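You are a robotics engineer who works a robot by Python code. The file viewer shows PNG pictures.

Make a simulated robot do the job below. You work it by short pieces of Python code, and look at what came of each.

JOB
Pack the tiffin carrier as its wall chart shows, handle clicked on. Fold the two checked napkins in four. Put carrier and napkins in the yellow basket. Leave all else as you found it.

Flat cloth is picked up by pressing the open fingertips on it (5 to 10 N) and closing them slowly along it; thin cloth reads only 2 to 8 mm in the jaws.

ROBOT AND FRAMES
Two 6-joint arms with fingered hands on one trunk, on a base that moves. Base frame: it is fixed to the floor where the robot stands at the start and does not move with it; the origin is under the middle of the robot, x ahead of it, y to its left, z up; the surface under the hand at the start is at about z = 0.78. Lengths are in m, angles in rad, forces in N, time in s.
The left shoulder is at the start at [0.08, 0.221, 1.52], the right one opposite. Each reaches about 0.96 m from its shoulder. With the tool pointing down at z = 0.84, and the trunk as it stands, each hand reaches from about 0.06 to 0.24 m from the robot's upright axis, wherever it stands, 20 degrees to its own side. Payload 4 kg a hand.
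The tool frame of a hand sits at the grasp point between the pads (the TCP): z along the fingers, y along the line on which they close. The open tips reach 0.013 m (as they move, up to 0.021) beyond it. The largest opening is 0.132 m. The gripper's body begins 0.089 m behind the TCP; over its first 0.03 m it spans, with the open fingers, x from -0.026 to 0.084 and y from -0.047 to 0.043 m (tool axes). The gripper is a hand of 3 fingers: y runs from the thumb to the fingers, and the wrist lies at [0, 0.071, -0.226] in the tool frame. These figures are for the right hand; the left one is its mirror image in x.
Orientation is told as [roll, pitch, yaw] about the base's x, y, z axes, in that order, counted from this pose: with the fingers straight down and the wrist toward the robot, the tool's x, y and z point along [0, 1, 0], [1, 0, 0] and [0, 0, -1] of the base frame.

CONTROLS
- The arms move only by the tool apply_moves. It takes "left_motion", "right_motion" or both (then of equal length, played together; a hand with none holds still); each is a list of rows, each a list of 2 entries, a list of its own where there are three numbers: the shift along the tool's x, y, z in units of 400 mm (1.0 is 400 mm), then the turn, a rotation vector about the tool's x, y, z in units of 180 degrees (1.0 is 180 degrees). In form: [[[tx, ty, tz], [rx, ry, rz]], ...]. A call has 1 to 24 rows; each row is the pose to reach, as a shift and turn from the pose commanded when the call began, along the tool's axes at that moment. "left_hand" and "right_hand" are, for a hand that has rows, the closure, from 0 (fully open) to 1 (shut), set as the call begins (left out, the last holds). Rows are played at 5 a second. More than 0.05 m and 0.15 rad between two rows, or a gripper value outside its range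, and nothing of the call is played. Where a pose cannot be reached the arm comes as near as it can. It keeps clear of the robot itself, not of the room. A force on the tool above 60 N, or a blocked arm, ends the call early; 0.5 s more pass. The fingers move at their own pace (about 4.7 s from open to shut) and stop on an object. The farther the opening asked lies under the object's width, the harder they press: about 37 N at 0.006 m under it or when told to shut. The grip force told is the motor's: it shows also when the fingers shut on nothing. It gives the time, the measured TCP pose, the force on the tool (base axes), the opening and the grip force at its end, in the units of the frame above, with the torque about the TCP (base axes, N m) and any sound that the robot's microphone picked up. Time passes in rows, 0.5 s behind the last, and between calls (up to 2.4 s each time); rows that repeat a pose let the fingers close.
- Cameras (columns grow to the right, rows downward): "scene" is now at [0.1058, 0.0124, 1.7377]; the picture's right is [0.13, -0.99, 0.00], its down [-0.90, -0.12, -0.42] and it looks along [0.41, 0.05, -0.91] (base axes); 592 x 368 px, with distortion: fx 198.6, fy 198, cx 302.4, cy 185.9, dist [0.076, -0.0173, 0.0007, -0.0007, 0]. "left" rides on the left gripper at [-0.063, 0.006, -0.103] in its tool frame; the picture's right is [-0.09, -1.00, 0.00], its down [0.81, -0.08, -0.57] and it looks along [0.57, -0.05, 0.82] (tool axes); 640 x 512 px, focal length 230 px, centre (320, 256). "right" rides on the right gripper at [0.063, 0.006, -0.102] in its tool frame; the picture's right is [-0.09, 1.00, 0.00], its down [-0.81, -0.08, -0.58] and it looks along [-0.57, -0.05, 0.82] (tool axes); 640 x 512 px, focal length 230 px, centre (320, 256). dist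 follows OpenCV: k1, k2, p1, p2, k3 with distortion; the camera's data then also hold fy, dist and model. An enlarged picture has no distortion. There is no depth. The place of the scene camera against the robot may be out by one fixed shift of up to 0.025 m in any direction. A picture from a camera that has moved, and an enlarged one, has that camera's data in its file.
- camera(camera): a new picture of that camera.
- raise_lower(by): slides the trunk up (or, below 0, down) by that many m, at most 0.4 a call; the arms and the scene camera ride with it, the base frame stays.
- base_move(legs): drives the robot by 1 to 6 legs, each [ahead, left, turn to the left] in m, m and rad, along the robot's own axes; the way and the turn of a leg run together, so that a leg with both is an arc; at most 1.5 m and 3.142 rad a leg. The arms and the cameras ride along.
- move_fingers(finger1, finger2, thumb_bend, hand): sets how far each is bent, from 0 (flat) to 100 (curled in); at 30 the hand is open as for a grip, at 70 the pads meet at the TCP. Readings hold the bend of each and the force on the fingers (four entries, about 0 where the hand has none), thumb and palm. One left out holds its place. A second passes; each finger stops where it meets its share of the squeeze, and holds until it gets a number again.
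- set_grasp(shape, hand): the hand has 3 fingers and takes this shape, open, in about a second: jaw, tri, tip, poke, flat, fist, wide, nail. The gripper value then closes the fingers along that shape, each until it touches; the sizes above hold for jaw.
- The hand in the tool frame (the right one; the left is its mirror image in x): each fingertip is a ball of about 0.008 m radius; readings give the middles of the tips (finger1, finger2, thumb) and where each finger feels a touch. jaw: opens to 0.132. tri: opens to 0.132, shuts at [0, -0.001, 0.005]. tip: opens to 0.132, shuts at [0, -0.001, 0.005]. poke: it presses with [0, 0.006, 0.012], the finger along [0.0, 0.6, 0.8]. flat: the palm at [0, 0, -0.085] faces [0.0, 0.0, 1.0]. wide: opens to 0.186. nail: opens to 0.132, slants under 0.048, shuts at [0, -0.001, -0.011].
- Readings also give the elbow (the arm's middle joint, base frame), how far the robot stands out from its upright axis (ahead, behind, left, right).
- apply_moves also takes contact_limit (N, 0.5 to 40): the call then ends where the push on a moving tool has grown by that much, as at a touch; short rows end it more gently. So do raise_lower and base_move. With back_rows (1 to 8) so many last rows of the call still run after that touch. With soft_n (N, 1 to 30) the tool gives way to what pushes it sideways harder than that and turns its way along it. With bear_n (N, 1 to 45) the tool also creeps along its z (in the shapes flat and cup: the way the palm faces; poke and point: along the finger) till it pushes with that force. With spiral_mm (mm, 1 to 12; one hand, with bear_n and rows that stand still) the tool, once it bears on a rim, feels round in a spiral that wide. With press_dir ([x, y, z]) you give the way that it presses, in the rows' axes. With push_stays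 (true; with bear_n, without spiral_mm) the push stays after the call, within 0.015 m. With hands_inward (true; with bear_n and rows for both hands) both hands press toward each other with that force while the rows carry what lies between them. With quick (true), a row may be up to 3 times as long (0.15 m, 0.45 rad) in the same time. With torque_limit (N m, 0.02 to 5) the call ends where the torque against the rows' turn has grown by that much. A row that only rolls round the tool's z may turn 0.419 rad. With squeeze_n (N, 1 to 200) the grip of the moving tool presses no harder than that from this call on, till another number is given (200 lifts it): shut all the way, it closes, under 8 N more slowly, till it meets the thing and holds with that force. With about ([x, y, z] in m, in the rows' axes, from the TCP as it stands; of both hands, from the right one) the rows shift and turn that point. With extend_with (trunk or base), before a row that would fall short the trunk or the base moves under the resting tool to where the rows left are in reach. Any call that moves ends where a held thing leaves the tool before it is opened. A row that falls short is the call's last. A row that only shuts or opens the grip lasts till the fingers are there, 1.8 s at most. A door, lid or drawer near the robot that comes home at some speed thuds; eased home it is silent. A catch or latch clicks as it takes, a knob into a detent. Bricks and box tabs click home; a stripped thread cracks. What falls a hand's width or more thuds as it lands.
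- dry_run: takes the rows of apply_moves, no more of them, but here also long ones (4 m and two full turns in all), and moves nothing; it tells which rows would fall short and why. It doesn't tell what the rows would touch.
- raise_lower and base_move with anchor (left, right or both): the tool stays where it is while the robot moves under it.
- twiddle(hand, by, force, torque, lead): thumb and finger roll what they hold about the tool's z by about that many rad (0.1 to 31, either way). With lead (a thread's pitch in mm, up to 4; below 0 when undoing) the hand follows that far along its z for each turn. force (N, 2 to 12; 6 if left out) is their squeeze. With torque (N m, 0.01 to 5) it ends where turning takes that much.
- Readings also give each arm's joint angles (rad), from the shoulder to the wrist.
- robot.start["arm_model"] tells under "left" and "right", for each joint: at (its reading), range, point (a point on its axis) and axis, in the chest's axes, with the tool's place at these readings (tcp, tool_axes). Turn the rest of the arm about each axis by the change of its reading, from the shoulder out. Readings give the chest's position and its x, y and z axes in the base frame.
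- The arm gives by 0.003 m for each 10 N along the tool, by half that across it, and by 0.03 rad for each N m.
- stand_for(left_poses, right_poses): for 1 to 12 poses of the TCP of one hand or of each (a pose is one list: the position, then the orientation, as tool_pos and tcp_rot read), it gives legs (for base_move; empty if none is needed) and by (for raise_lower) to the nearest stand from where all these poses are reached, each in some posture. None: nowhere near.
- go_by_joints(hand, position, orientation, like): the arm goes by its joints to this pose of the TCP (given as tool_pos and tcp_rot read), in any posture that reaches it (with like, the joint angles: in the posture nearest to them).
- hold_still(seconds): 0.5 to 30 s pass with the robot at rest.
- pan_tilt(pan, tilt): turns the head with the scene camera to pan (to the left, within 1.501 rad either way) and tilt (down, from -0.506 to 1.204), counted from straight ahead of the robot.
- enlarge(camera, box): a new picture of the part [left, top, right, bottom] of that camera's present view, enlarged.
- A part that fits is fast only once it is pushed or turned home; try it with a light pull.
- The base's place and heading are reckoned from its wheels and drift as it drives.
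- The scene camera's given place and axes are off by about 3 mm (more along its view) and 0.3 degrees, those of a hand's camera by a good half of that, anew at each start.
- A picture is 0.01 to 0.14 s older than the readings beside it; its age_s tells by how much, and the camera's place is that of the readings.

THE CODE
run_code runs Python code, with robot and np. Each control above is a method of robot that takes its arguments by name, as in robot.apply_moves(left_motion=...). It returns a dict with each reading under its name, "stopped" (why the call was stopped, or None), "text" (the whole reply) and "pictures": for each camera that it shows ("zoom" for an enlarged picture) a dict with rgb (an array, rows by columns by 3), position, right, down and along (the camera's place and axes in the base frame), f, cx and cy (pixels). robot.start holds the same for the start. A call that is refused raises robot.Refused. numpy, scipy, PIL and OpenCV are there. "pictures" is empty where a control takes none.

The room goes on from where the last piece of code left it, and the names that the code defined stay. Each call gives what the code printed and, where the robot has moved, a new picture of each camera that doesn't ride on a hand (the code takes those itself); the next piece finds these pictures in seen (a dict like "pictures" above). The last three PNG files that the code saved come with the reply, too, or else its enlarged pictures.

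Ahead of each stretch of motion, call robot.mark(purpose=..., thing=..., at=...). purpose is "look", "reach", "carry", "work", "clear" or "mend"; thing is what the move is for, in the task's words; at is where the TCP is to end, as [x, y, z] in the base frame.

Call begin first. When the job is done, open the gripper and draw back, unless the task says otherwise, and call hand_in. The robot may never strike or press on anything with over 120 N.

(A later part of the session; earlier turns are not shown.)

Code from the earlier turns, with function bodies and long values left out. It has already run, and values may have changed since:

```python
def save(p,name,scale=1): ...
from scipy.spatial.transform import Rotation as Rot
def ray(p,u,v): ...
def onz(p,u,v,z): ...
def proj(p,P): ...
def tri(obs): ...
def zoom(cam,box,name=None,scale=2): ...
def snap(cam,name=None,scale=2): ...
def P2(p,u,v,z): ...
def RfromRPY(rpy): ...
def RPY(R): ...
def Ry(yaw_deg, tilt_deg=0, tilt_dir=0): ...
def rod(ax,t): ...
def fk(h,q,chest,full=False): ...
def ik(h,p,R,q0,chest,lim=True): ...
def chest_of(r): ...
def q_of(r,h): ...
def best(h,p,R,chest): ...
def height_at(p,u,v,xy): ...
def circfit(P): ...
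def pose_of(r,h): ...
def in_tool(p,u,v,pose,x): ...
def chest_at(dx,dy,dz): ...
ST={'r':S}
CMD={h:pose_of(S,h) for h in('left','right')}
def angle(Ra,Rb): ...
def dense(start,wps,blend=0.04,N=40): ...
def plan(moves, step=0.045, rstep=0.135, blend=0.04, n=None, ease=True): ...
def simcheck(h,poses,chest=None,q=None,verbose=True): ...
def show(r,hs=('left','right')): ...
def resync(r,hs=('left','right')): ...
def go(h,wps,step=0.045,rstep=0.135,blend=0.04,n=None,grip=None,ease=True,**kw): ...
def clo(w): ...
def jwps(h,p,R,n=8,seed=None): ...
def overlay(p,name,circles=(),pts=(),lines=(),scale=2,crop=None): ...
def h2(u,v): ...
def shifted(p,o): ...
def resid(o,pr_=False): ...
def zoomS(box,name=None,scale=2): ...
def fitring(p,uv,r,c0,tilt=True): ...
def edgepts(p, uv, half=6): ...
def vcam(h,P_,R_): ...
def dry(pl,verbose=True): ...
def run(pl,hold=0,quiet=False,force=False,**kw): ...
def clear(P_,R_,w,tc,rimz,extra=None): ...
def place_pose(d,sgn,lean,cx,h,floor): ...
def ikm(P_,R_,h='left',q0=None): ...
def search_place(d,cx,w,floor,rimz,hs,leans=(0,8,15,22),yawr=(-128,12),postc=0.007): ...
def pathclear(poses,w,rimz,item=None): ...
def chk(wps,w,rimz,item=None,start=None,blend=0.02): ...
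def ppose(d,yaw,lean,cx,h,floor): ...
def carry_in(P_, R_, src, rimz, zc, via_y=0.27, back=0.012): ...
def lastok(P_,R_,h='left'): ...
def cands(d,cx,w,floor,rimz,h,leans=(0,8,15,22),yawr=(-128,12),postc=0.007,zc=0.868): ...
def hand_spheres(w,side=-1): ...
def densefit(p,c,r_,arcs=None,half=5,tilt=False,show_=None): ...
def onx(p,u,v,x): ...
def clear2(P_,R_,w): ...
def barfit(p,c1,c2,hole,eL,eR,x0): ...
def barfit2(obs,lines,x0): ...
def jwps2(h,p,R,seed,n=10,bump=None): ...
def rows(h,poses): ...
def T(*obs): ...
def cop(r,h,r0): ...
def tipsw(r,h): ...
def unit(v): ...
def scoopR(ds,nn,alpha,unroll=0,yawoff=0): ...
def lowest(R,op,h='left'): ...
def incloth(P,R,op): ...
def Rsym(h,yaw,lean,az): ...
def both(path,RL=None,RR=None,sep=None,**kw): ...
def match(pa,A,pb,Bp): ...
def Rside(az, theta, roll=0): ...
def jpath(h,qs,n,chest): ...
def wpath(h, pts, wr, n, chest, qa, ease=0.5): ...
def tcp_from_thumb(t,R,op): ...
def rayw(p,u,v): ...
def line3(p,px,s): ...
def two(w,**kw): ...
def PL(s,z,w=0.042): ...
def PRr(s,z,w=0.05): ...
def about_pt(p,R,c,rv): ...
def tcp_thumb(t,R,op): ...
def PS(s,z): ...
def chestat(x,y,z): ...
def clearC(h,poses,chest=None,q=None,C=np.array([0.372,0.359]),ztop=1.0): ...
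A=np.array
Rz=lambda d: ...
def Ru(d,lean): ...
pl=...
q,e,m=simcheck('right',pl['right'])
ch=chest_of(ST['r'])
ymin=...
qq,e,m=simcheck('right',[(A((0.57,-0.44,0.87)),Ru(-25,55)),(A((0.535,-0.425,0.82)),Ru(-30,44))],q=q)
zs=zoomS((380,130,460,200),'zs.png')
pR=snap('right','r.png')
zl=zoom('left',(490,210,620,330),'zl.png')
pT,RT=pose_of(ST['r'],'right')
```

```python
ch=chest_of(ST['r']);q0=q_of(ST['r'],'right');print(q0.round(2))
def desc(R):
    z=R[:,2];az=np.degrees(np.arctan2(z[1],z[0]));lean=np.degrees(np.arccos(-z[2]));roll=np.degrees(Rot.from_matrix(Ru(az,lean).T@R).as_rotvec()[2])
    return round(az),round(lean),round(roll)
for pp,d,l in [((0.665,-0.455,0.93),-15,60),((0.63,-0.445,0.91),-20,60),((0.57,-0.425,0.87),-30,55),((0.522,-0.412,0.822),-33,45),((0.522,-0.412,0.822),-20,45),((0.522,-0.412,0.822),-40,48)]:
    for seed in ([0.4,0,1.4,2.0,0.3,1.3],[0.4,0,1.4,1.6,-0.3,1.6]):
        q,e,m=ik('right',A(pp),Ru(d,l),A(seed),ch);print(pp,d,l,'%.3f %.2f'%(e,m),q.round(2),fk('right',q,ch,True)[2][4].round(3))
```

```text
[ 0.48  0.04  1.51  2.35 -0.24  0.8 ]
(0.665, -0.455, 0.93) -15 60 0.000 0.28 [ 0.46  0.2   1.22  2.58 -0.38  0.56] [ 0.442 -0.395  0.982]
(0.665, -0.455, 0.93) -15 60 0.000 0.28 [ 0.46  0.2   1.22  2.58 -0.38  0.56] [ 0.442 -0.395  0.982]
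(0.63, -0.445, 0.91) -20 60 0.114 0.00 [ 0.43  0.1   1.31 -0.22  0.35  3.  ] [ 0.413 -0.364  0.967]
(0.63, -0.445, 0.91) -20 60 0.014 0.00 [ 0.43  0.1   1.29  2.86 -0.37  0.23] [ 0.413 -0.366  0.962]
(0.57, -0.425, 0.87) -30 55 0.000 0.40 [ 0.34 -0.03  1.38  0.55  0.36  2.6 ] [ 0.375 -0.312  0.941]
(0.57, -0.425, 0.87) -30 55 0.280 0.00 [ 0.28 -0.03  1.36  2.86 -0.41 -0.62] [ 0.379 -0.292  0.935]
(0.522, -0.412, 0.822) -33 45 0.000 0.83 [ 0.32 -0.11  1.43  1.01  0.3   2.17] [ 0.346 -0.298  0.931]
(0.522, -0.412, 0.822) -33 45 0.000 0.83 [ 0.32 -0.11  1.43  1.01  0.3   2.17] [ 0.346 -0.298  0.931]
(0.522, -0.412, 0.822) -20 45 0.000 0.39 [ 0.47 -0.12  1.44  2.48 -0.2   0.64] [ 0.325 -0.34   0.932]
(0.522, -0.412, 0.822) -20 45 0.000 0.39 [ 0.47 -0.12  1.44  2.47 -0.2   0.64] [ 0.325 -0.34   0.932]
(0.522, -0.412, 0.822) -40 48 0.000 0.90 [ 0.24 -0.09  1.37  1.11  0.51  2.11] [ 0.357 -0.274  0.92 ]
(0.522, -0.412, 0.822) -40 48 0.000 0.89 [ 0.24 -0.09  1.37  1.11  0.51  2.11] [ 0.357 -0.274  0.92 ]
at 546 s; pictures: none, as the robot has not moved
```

```python
pl=plan({'right':[((0.65,-0.458,0.966),Ru(-16,59)),((0.69,-0.466,0.956),Ru(-15,60)),((0.668,-0.458,0.925),Ru(-15,60)),((0.635,-0.447,0.910),Ru(-16,58))]},step=0.014,blend=0.015)
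q,e,m=simcheck('right',pl['right'])
rows2,qs=wpath('right',[(0.635,-0.447,0.910),(0.575,-0.427,0.878),(0.527,-0.412,0.826)],[q[3:],(1.75,-0.03,1.40),(1.05,0.31,2.13)],10,ch,q)
for (pp,RR),qq in zip(rows2,qs): print(pp.round(3),desc(RR),qq.round(2))
assert e<0.002
r=run(pl)
zr=zoom('right',(250,50,520,310),'zr.png');zs2=zoomS((395,136,455,184),'zs2.png');zl=zoom('left',(490,200,620,320),'zl.png')
```

```text
right rows 12 err 0.0002 margin 0.27 jump 0.08 q [ 0.47  0.13  1.28  2.57 -0.36  0.56] worst [ 0.66 -0.46  0.92] [ 0.47  0.2   1.2   2.59 -0.39  0.55]
[ 0.628 -0.445  0.907] (-16, 56, 0) [ 0.47  0.11  1.32  2.48 -0.32  0.66]
[ 0.619 -0.442  0.903] (-16, 54, 0) [ 0.47  0.08  1.36  2.36 -0.28  0.78]
[ 0.607 -0.438  0.897] (-17, 51, 1) [ 0.47  0.05  1.41  2.19 -0.21  0.95]
[ 0.592 -0.432  0.889] (-19, 48, 1) [ 0.45  0.02  1.46  1.98 -0.13  1.16]
[ 0.575 -0.427  0.878] (-22, 45, 1) [ 0.42 -0.02  1.5   1.75 -0.03  1.4 ]
[ 0.56  -0.422  0.865] (-26, 44, 1) [ 0.39 -0.05  1.51  1.53  0.07  1.62]
[ 0.547 -0.418  0.851] (-29, 44, 0) [ 0.36 -0.07  1.49  1.35  0.16  1.81]
[ 0.538 -0.415  0.84 ] (-31, 44, 0) [ 0.34 -0.08  1.47  1.22  0.22  1.95]
[ 0.532 -0.413  0.832] (-33, 45, 0) [ 0.32 -0.09  1.45  1.12  0.27  2.06]
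[ 0.527 -0.412  0.826] (-34, 45, 0) [ 0.31 -0.1   1.43  1.05  0.31  2.13]
right pos [ 0.6346 -0.4468  0.91  ] rot [ -0.1  58.3 163.9] F [0.6, -2.2, 0.9] T [0.15, 0.31, 0.35] open 0.0086 grip 19.9 ff [0.0, 0.1, 0.1, 0.0, 0.0, 0.0] err [-0.0004  0.0002  0.    ] 0.005
t 548.5 stopped None ["right joints allow a turn about the tool's z of: [0.0, -5.76]"] chest z 1.4298
at 549 s; pictures: scene, zr.png, zs2.png, zl.png
```

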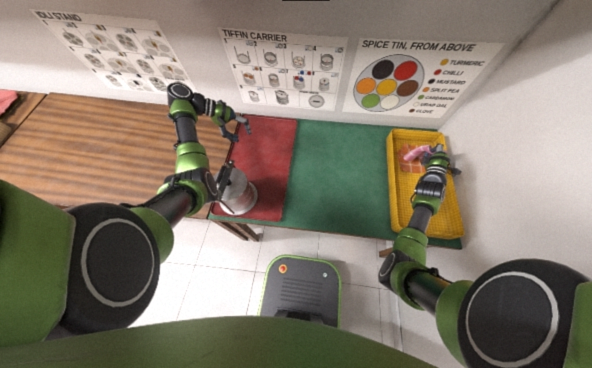

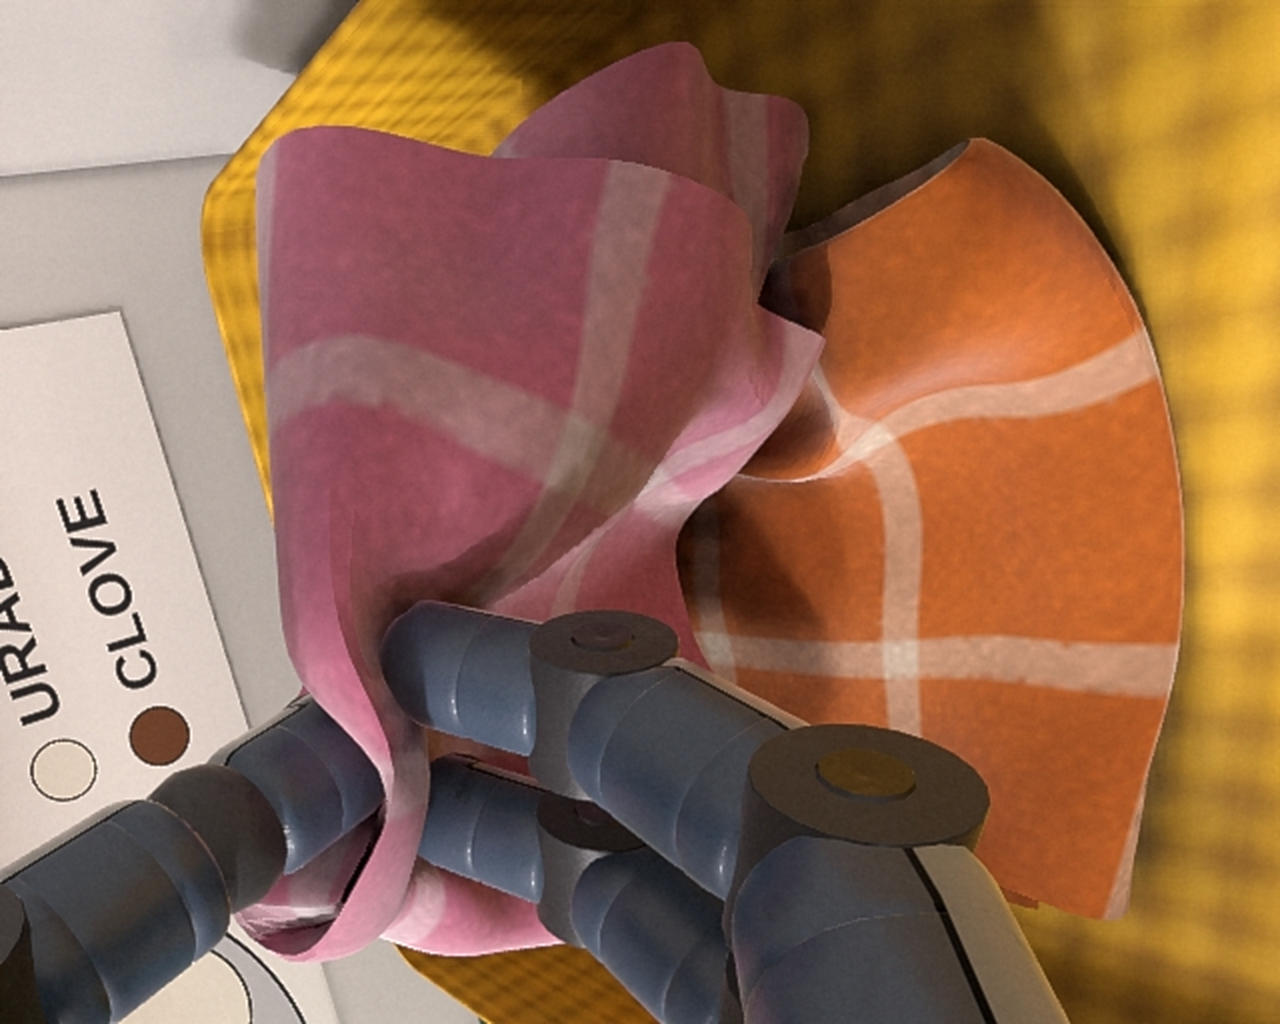

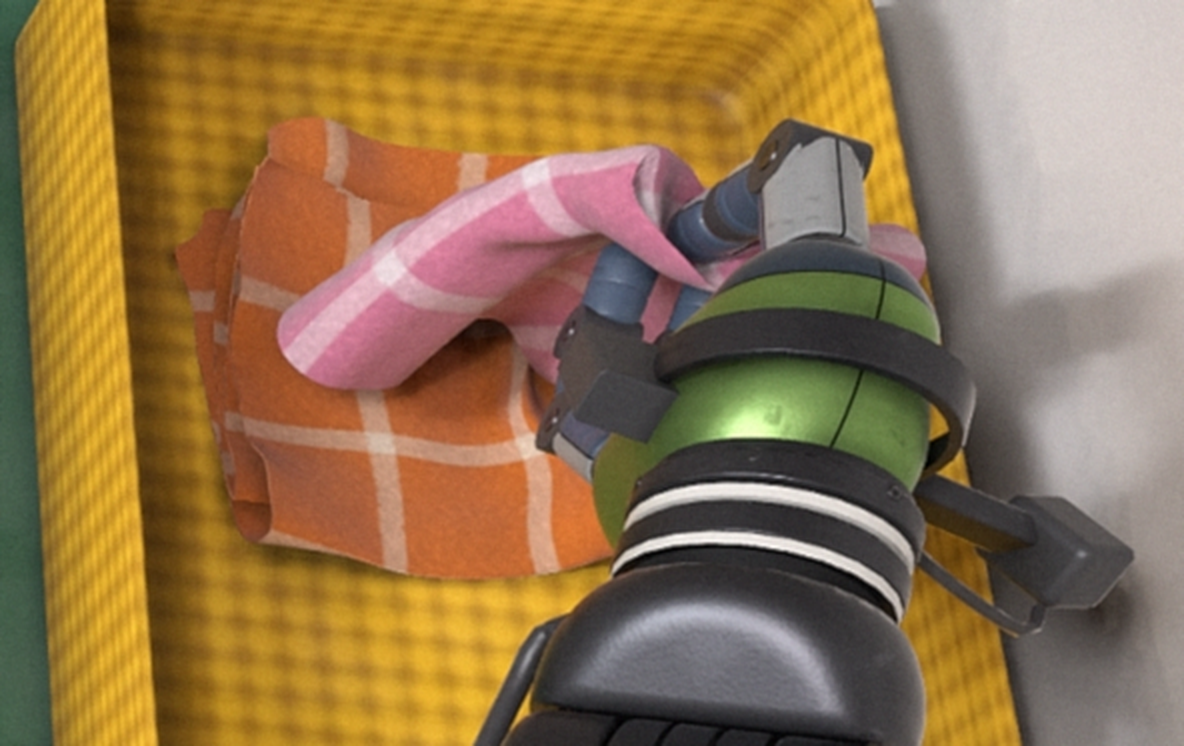

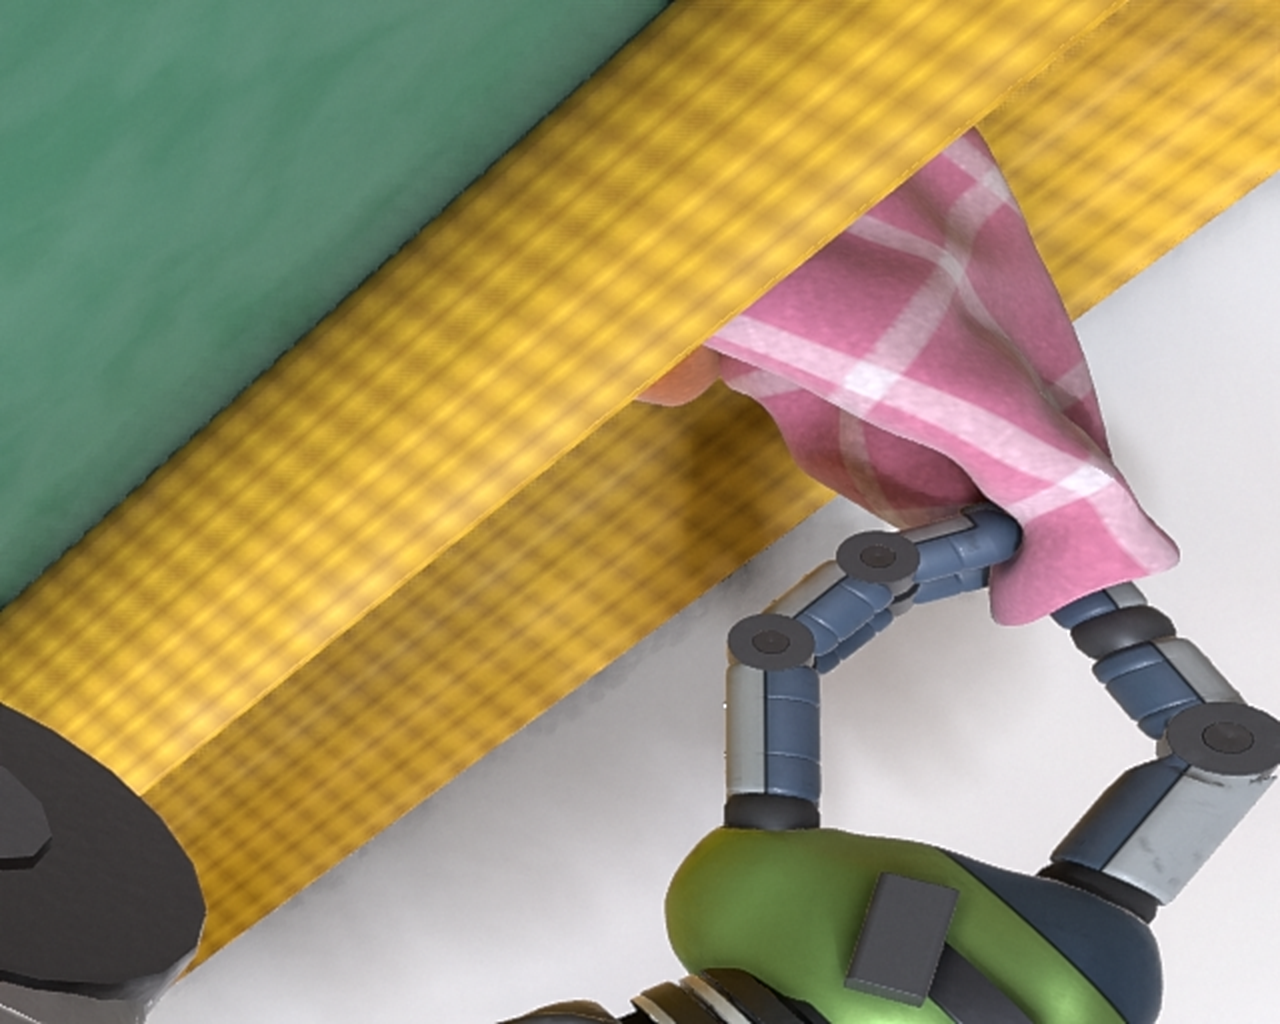

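```python
q=q_of(ST['r'],'right');print(q.round(2))
rows2,qs=wpath('right',[(0.635,-0.447,0.910),(0.578,-0.428,0.880),(0.535,-0.412,0.850)],[q[3:],(1.78,-0.03,1.37),(1.0,0.30,2.18)],9,ch,q)
print([desc(R) for p,R in rows2])
r=run({'right':rows2});print(q_of(r,'right').round(2))
zr=zoom('right',(220,50,500,320),'zr.png');zs2=zoomS((395,140,455,192),'zs2.png');zl=zoom('left',(450,200,600,320),'zl.png')
```

```text
[ 0.48  0.12  1.29  2.57 -0.36  0.58]
[(-15, 56, 1), (-16, 54, 1), (-17, 50, 1), (-20, 47, 1), (-24, 45, 1), (-28, 45, 1), (-30, 46, 1), (-31, 47, 1), (-32, 48, 1)]
right pos [ 0.5343 -0.4117  0.8502] rot [ -1.   47.9 146.6] F [0.6, -2.0, 1.1] T [0.24, 0.28, 0.27] open 0.0086 grip 20.3 ff [0.1, 0.1, 0.0, 0.0, 0.1, 0.1] err [-0.0007  0.0003  0.0002] 0.004
t 551.3 stopped None ["right joints allow a turn about the tool's z of: [2.443, 0.0]"] chest z 1.4295
[ 0.32 -0.12  1.49  1.    0.29  2.18]
at 551 s; pictures: scene, zr.png, zs2.png, zl.png
```

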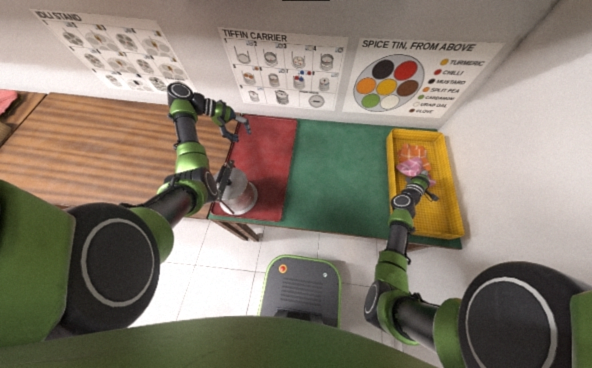

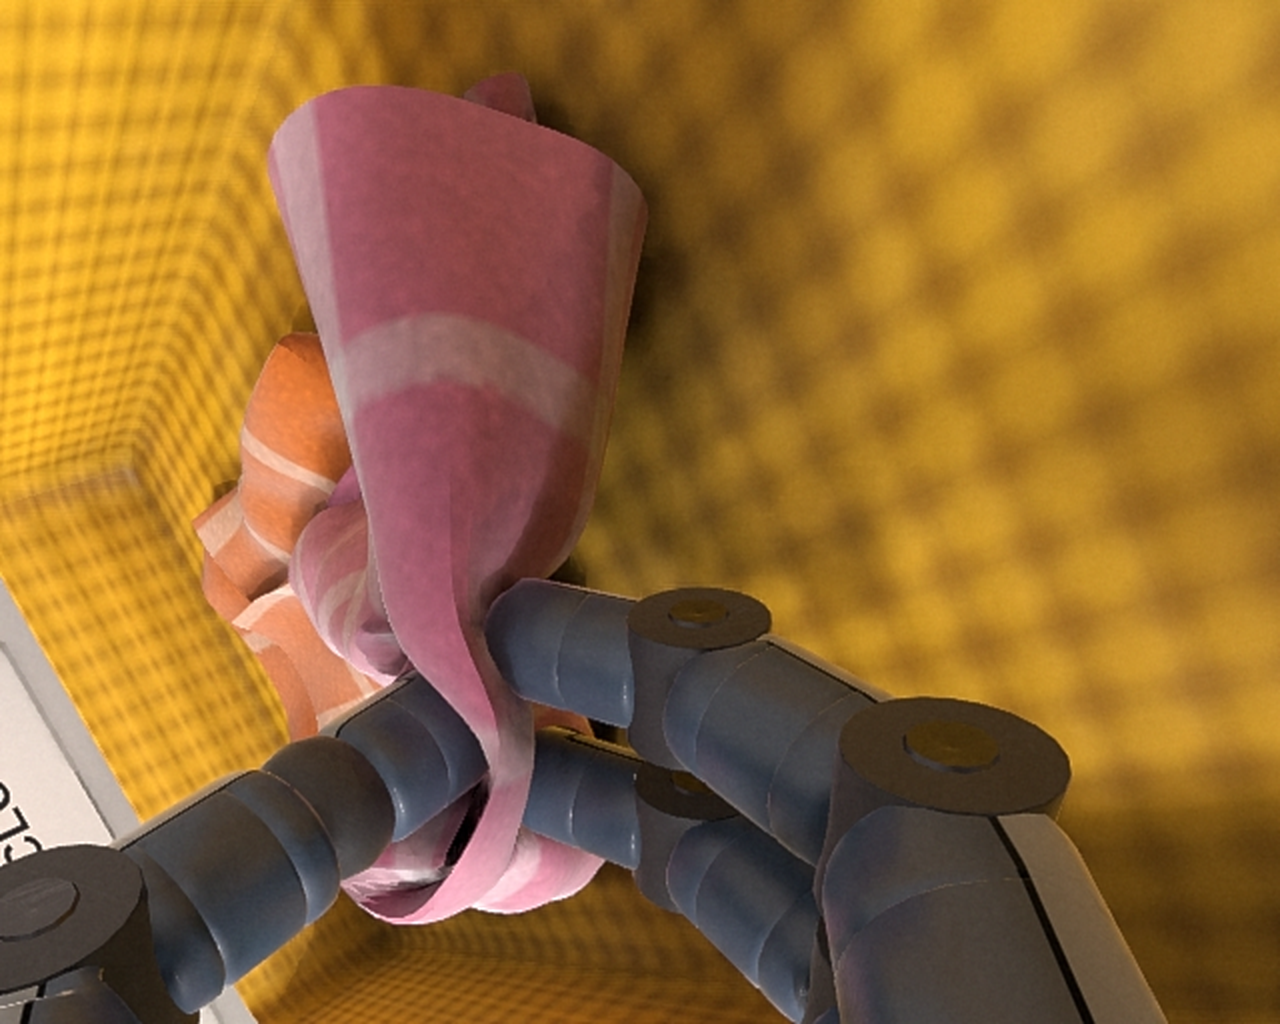

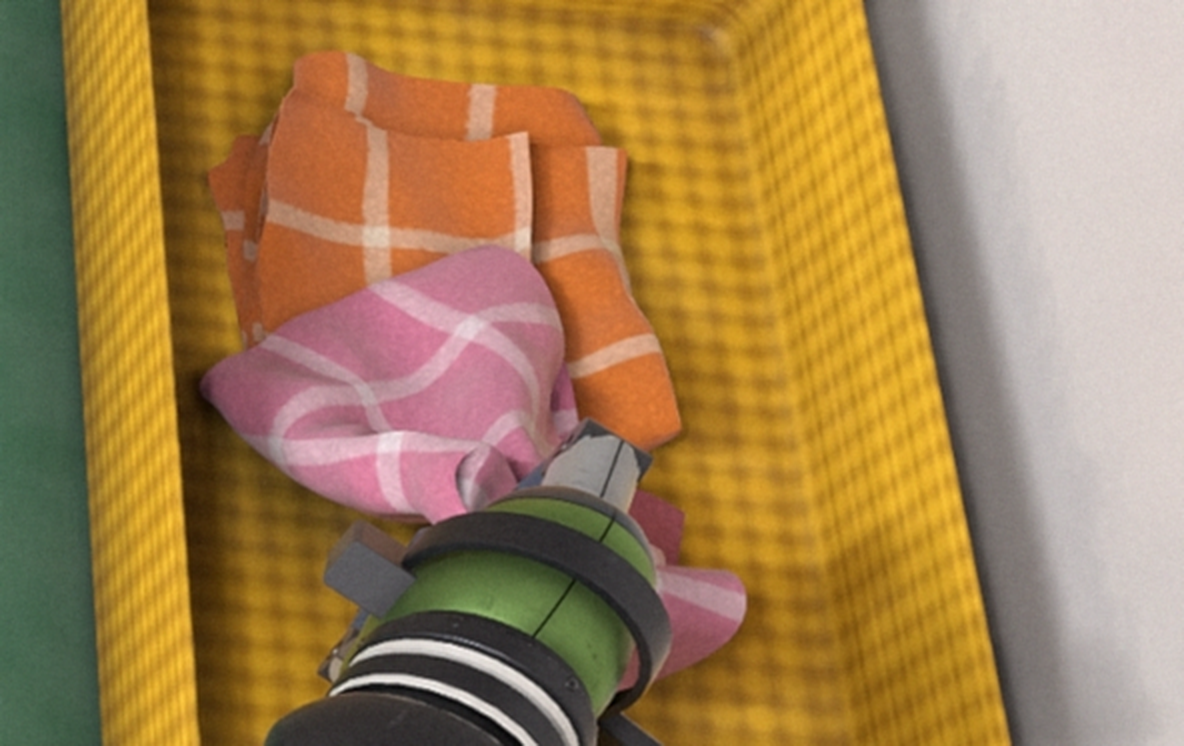

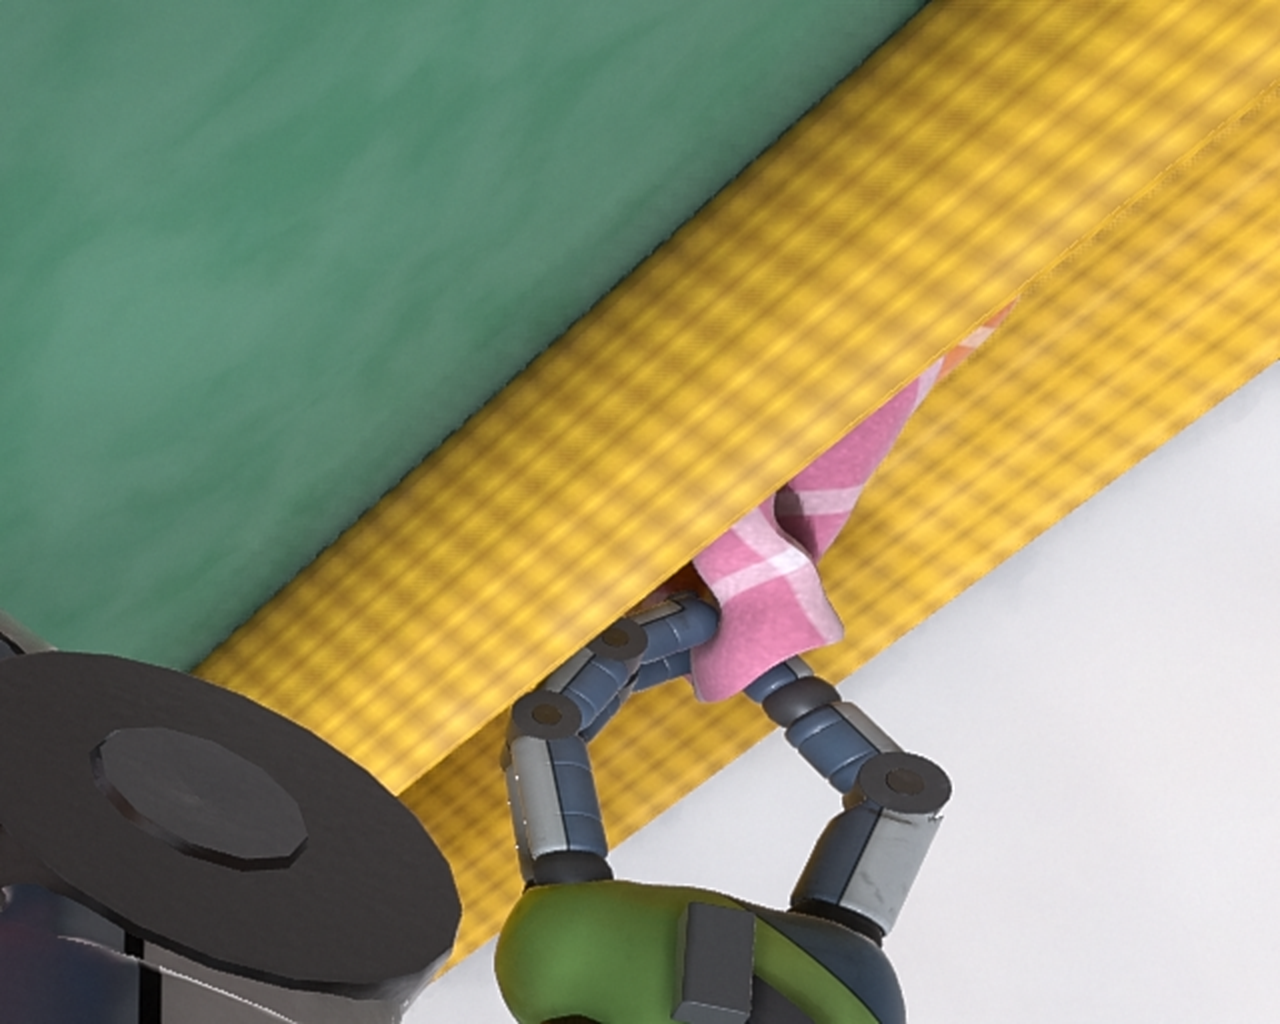

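```python
def handpts(p,R,op,q=None,ch=None):
    a=op/2+0.0085;P=[]
    for sx in (1,-1):
        P+=[((sx*0.012,a,0.005),0.0105),((sx*0.014,a+0.019,-0.011),0.011),((sx*0.014,a+0.036,-0.036),0.014),((sx*0.014,(a+0.036+0.035)/2,-0.062),0.014),((sx*0.014,0.035,-0.089),0.015)]
    P+=[((0,-a,0.004),0.0105),((0,-a-0.016,-0.014),0.011),((0,-a-0.037,-0.04),0.014),((0,-0.035,-0.089),0.015),((0,0,-0.115),0.046),((0,0.03,-0.16),0.042),((0.07,0.006,-0.105),0.022),((-0.045,0.01,-0.13),0.018)]
    out=[(p+R@A(x),rad) for x,rad in P]
    if q is not None:
        pts=fk('right',q,ch,True)[2];out+=[(pts[4],0.062),(pts[5],0.048),((pts[4]+pts[3])/2,0.04),(pts[4]*0.75+pts[3]*0.25,0.05)]
    return out
def clearB(p,R,op,q=None,ch=None):
    best=(9,None)
    for i,(x,rad) in enumerate(handpts(p,R,op,q,ch)):
        dx=max(0.307-x[0],x[0]-0.80);dy=max(-0.558-x[1],x[1]+0.324)
        dxy=np.hypot(max(dx,0),max(dy,0)) if max(dx,dy)>0 else -max(dx,dy)
        d=min(np.hypot(dxy,max(0,x[2]-0.853))-rad-0.002,x[2]-0.785-rad,x[1]+0.59-rad)
        if d<best[0]: best=(round(float(d),4),i)
    return best
ch=chest_of(ST['r']);q=q_of(ST['r'],'right')
for pp,R in [((0.52,-0.412,0.824),Ru(-32,46)),((0.52,-0.415,0.824),Ru(-30,46)@Rz(15)),((0.52,-0.418,0.824),Ru(-28,45)@Rz(25)),((0.485,-0.405,0.83),Ru(-28,40)@Rz(15)),((0.475,-0.41,0.835),Ru(-25,36)@Rz(15))]:
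    qq,e,m=ik('right',A(pp),R,q,ch);print(pp,desc(R),'%.3f %.2f'%(e,m),qq.round(2),clearB(A(pp),R,0.008,qq,ch),clearB(A(pp),R,0.03,qq,ch))
```

```text
(0.52, -0.412, 0.824) (-32, 46, 0) 0.000 0.72 [ 0.34 -0.12  1.44  0.89  0.29  2.29] (0.013, 6) (0.0051, 6)
(0.52, -0.415, 0.824) (-30, 46, 15) 0.000 0.81 [ 0.31 -0.11  1.43  1.2   0.41  2.2 ] (0.0111, 1) (0.0035, 1)
(0.52, -0.418, 0.824) (-28, 45, 25) 0.000 0.87 [ 0.31 -0.1   1.44  1.4   0.46  2.13] (0.0114, 1) (0.0044, 1)
(0.485, -0.405, 0.83) (-28, 40, 15) 0.000 0.95 [ 0.35 -0.2   1.6   1.66  0.31  1.71] (0.0116, 8) (0.0084, 8)
(0.475, -0.41, 0.835) (-25, 36, 15) 0.000 0.64 [ 0.41 -0.21  1.67  2.22  0.24  1.11] (0.0215, 8) (0.0164, 7)
at 551 s; pictures: none, as the robot has not moved
```

```python
R5=Ru(-28,45)@Rz(22);p5=A((0.515,-0.416,0.825))
pl=plan({'right':[(p5,R5)]},step=0.008,rstep=0.09)
r=run(pl)
zr=zoom('right',(220,30,500,320),'zr.png');zs2=zoomS((395,146,455,198),'zs2.png')
```

```text
right pos [ 0.5142 -0.4154  0.8254] rot [-20.7  41.1 122.3] F [0.5, -1.6, 1.0] T [0.21, 0.24, 0.21] open 0.0086 grip 20.1 ff [0.1, 0.1, 0.0, 0.1, 0.0, 0.1] err [-0.0008  0.0006  0.0004] 0.004
t 552.9 stopped None ["right joints allow a turn about the tool's z of: [2.269, -0.175]"] chest z 1.4295
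at 553 s; pictures: scene, zr.png, zs2.png
```

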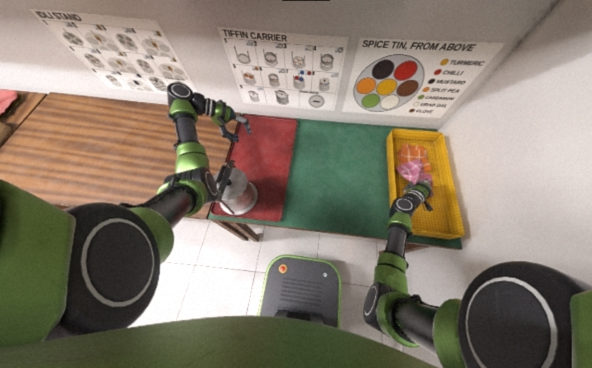

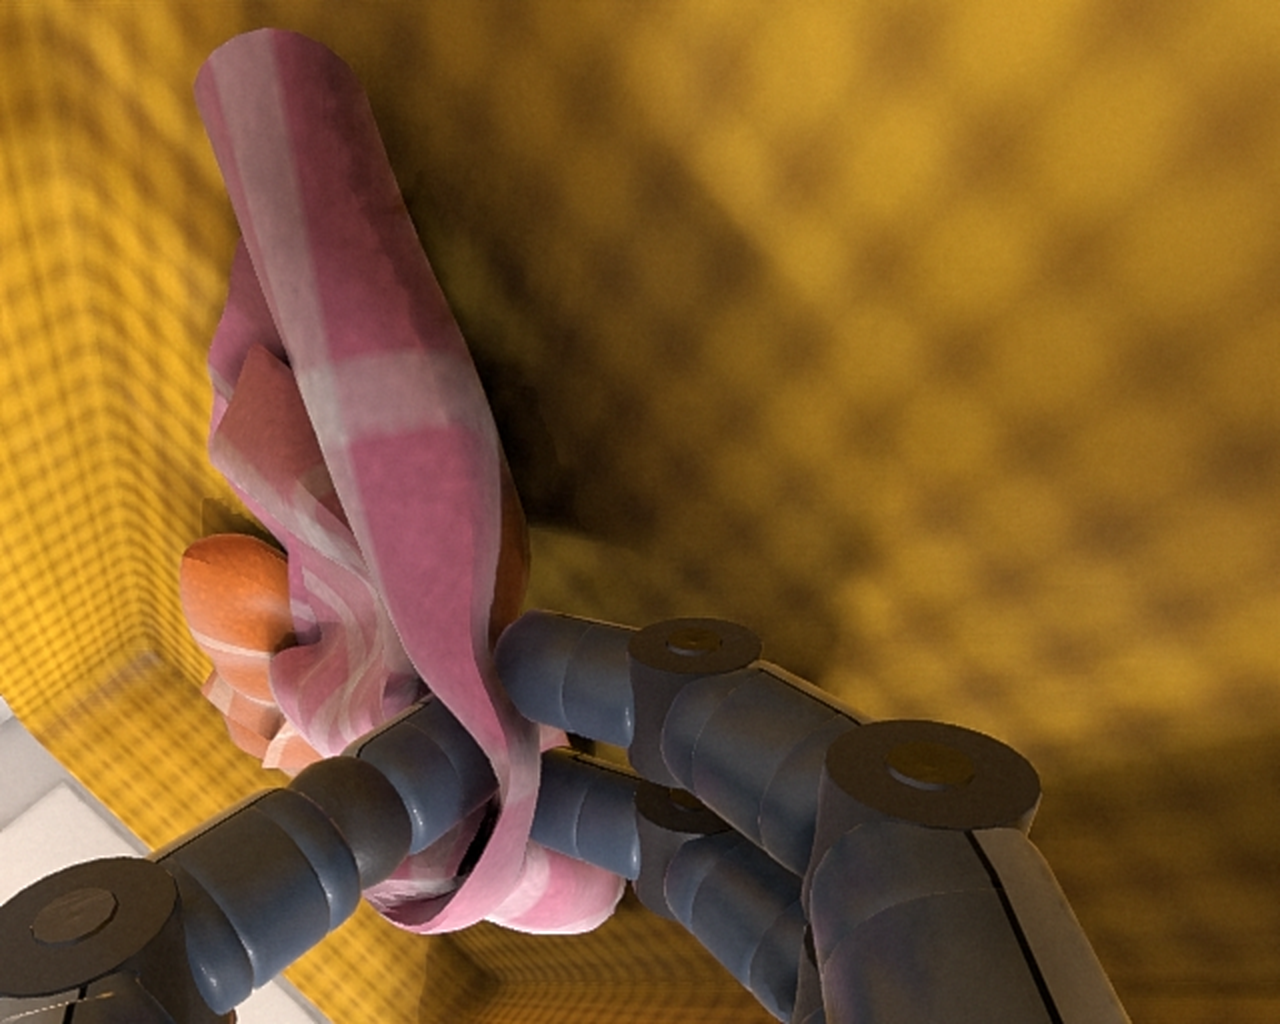

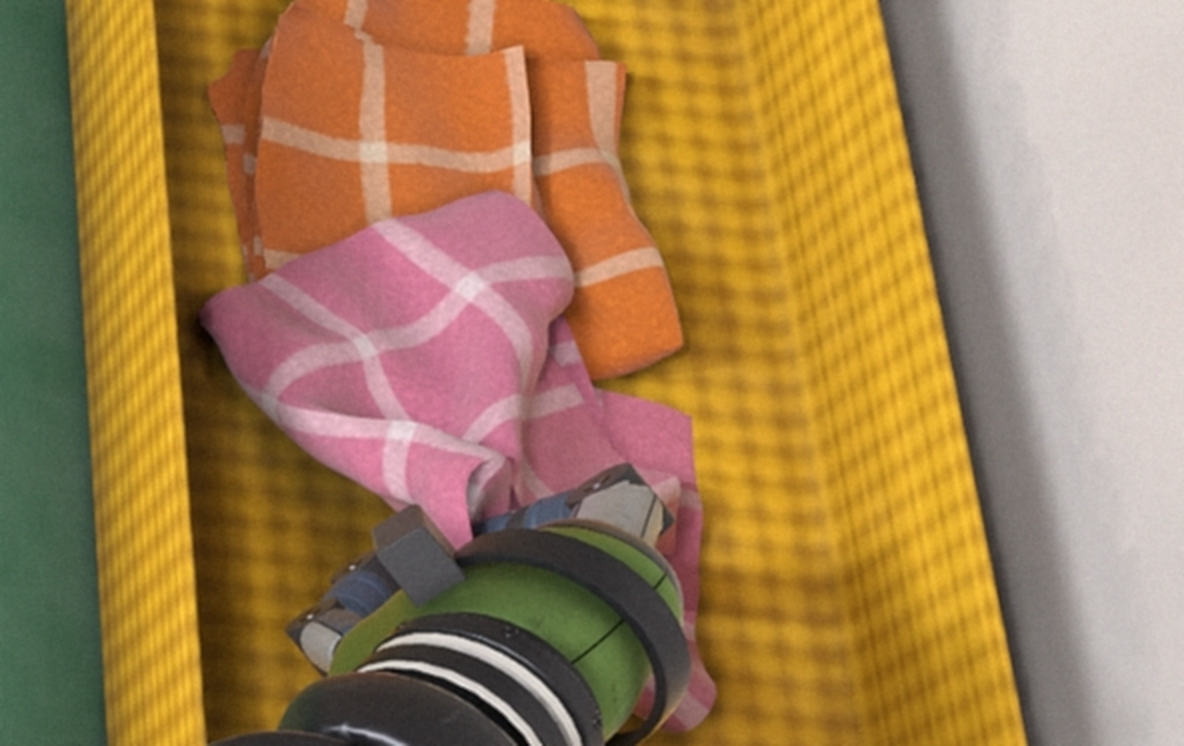

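```python
robot.mark(purpose='clear',thing='pink napkin',at=[0.465,-0.405,0.84])
r=run({'right':[(p5+[0,0,0.002],R5)]*4},right_hand=clo(0.028),quiet=True)
zs1=zoomS((395,146,455,198),'zs1.png')
pl=plan({'right':[((0.487,-0.406,0.829),Ru(-27,40)@Rz(16)),((0.462,-0.405,0.845),Ru(-24,34)@Rz(14))]},step=0.011,rstep=0.09,blend=0.015)
qq=q_of(ST['r'],'right')
for pp,RR in pl['right']:
    qq,e,m=ik('right',pp,RR,qq,ch);print('%.3f %.2f'%(e,m),qq.round(2),clearB(pp,RR,0.028,qq,ch))
r=run(pl)
zr=zoom('right',(180,20,500,320),'zr.png');zs2=zoomS((395,146,455,202),'zs2.png')
```

```text
0.000 0.95 [ 0.33 -0.14  1.49  1.41  0.39  2.06] (0.0089, 1)
0.000 0.99 [ 0.34 -0.16  1.54  1.49  0.35  1.94] (0.0107, 1)
0.000 0.97 [ 0.35 -0.18  1.58  1.61  0.3   1.78] (0.0115, 8)
0.000 0.94 [ 0.37 -0.21  1.63  1.82  0.27  1.54] (0.0114, 8)
0.000 0.74 [ 0.4  -0.22  1.68  2.12  0.25  1.22] (0.0122, 7)
0.000 0.42 [ 0.42 -0.24  1.72  2.44  0.25  0.88] (0.0131, 7)
0.000 0.30 [ 0.43 -0.25  1.74  2.56  0.26  0.75] (0.0135, 7)
right pos [ 0.4611 -0.4046  0.8454] rot [ -9.3  33.1 139.1] F [0.4, -1.2, 0.1] T [0.12, 0.14, 0.13] open 0.0291 grip 0.0 ff [0.0, 0.1, 0.0, 0.0, 0.0, 0.0] err [-0.0009  0.0004  0.0004] 0.005
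t 556.3 stopped None ["right joints allow a turn about the tool's z of: [0.0, 0.0]"] chest z 1.4295
at 556 s; pictures: scene, zs1.png, zr.png, zs2.png
```

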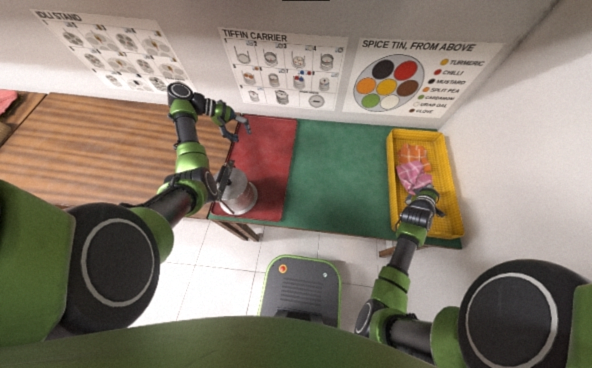

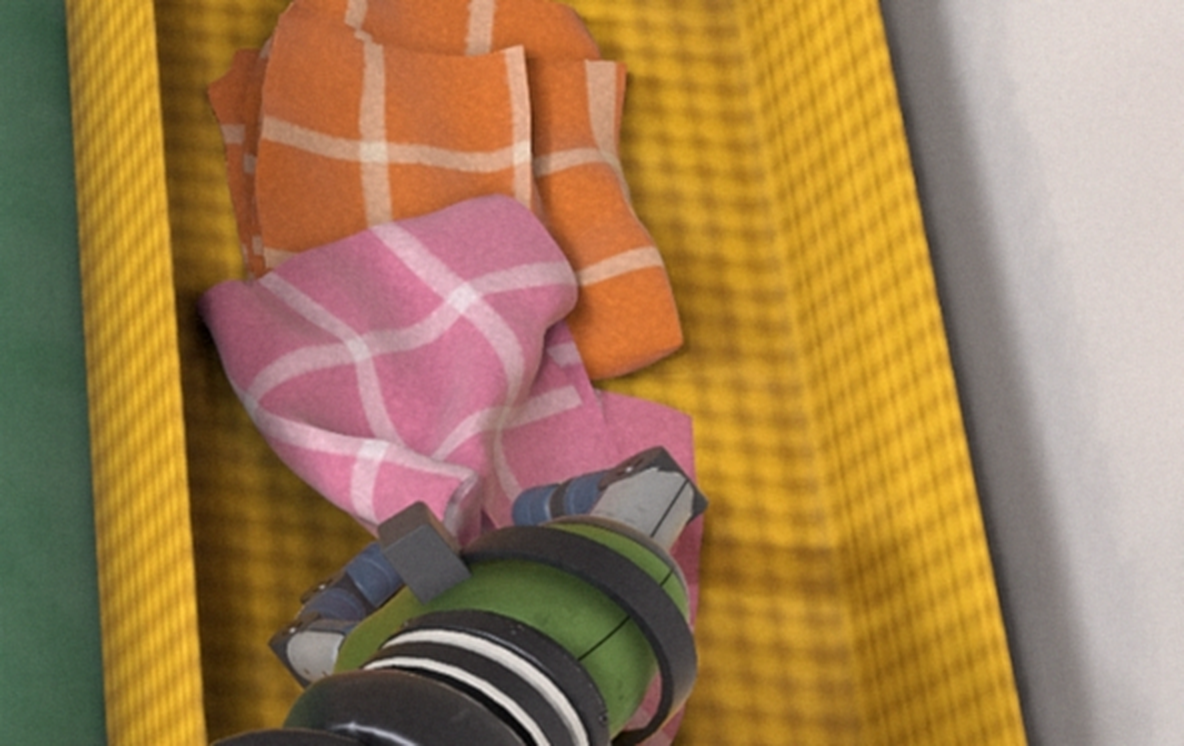

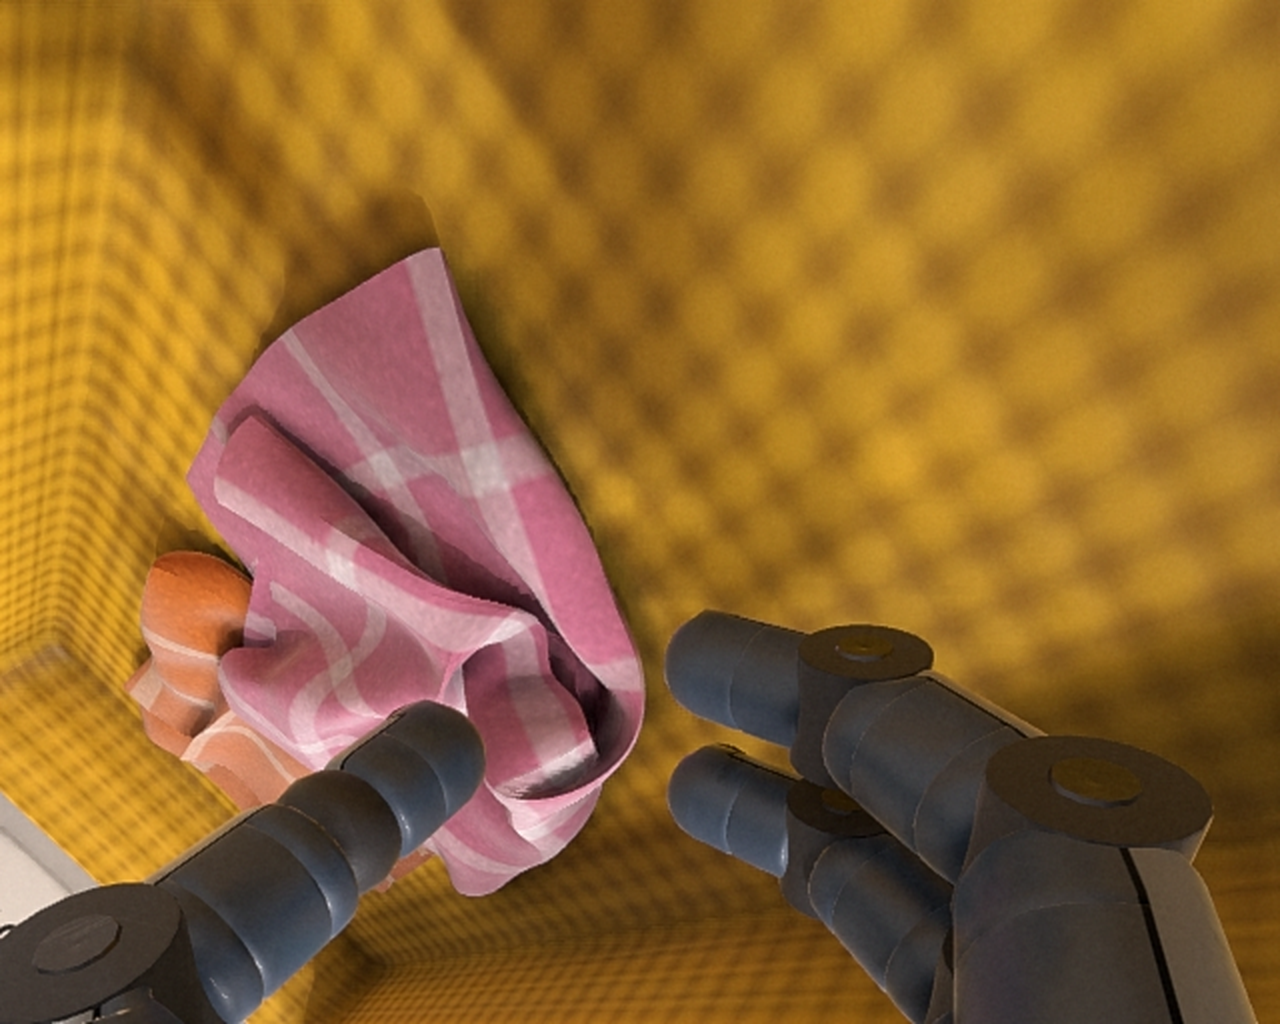

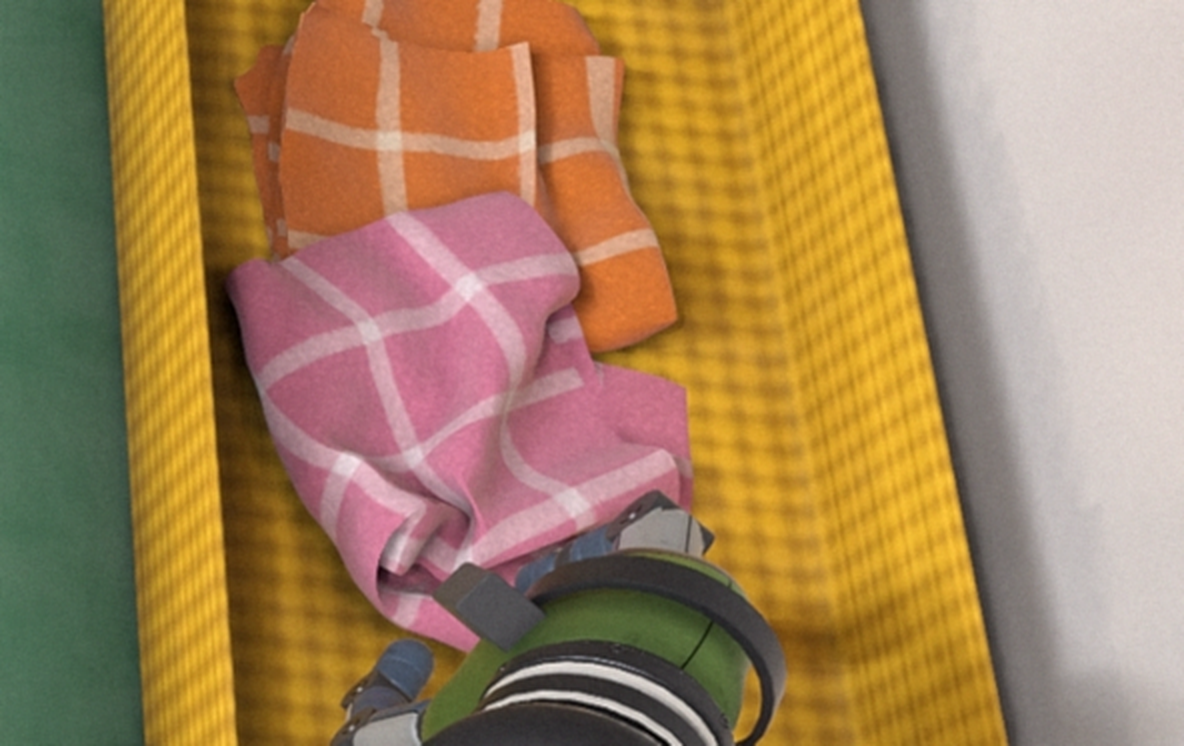

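```python
q=q_of(ST['r'],'right');print(q.round(2))
# back through the straight wrist to the usual branch while rising
qe,e,m=ik('right',A((0.50,-0.36,0.97)),Ry(-130,12,0),A([0.3,0,1.7,0.4,-1.2,2.2]),ch);print(qe.round(2),e,m)
rows3,qs=wpath('right',[CMD['right'][0],(0.475,-0.39,0.915),(0.50,-0.36,0.97)],[q[3:],(1.5,-0.25,1.45),qe[3:]],12,ch,q)
for (pp,RR),qq in zip(rows3,qs): print(pp.round(3),desc(RR),qq.round(2),clearB(pp,RR,0.028,qq,ch))
print(max(angle(a[1],b[1]) for a,b in zip([CMD['right']]+rows3[:-1],rows3)),dry({'right':rows3}))
```

```text
[ 0.44 -0.26  1.75  2.57  0.25  0.74]
[ 0.54  0.17  1.85  0.79 -1.65  1.89] 3.346387955755539e-05 0.3541988096427038
[ 0.463 -0.404  0.851] (-26, 36, 11) [ 0.42 -0.26  1.75  2.47  0.23  0.81] (0.0135, 7)
[ 0.464 -0.403  0.859] (-27, 38, 7) [ 0.41 -0.27  1.76  2.34  0.2   0.89] (0.0136, 7)
[ 0.466 -0.401  0.87 ] (-29, 41, 2) [ 0.4  -0.29  1.78  2.18  0.15  1.  ] (0.015, 7)
[ 0.468 -0.398  0.883] (-29, 44, -3) [ 0.41 -0.3   1.8   1.97  0.07  1.14] (0.0194, 7)
[ 0.471 -0.395  0.899] (-28, 47, -8) [ 0.44 -0.32  1.82  1.73 -0.05  1.3 ] (0.0281, 7)
[ 0.475 -0.39   0.915] (-23, 48, -14) [ 0.5  -0.32  1.86  1.5  -0.25  1.45] (0.0413, 7)
[ 0.48  -0.384  0.93 ] (-17, 46, -20) [ 0.58 -0.29  1.91  1.3  -0.52  1.58] (0.0588, 7)
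[ 0.486 -0.377  0.942] (-10, 41, -27) [ 0.63 -0.21  1.94  1.13 -0.83  1.68] (0.0725, 5)
[ 0.491 -0.371  0.952] (-5, 34, -33) [ 0.64 -0.11  1.95  1.01 -1.11  1.76] (0.0818, 5)
[ 0.495 -0.367  0.96 ] (-2, 26, -39) [ 0.61 -0.01  1.94  0.91 -1.34  1.82] (0.0904, 5)
[ 0.498 -0.363  0.966] (0, 19, -45) [ 0.58  0.09  1.9   0.85 -1.51  1.86] (0.0976, 5)
[ 0.5  -0.36  0.97] (0, 12, -50) [ 0.54  0.17  1.85  0.79 -1.65  1.89] (0.104, 5)
0.23824946360820115 True
at 556 s; pictures: scene
```

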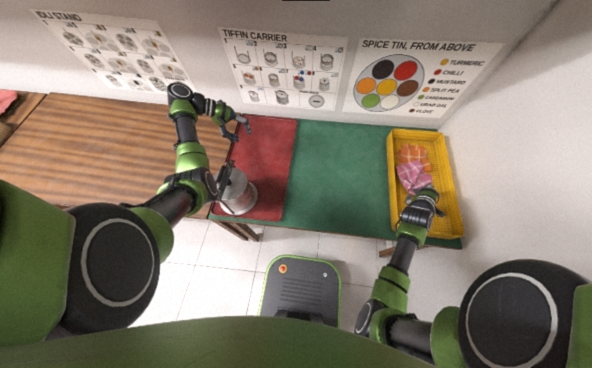

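```python
pe=A((0.52,-0.435,0.945))
qe,e,m=ik('right',pe,Ry(-140,18,-40),A([0.3,0,1.7,0.4,-1.2,2.2]),ch);print(qe.round(2),e,m)
rows3,qs=wpath('right',[CMD['right'][0],(0.482,-0.415,0.905),pe],[q[3:],(1.55,-0.2,1.45),qe[3:]],15,ch,q)
print(min(clearB(pp,RR,0.028,qq,ch) for (pp,RR),qq in zip(rows3,qs)),min(fk('right',qq,ch,True)[2][:,1].min() for qq in qs))
mx=max(angle(a[1],b[1]) for a,b in zip([CMD['right']]+rows3[:-1],rows3));print(mx)
assert mx<0.149
robot.mark(purpose='look',thing='pink napkin',at=list(pe))
zrA=zr;zsA=zs2
r=run({'right':rows3});print(q_of(r,'right').round(2))
pR=snap('right','r.png');zs2=zoomS((385,135,455,205),'zs2.png')
```

```text
[ 0.58  0.19  1.75  0.63 -1.43  1.83] 8.272129195116182e-06 0.5759578148074758
(0.0145, 7) -0.4359666403425664
0.18779130696713203
Traceback (most recent call last):
  File "code331", line 6, in <module>
    assert mx<0.149
           ^^^^^^^^
AssertionError
at 556 s; pictures: none, as the robot has not moved
```

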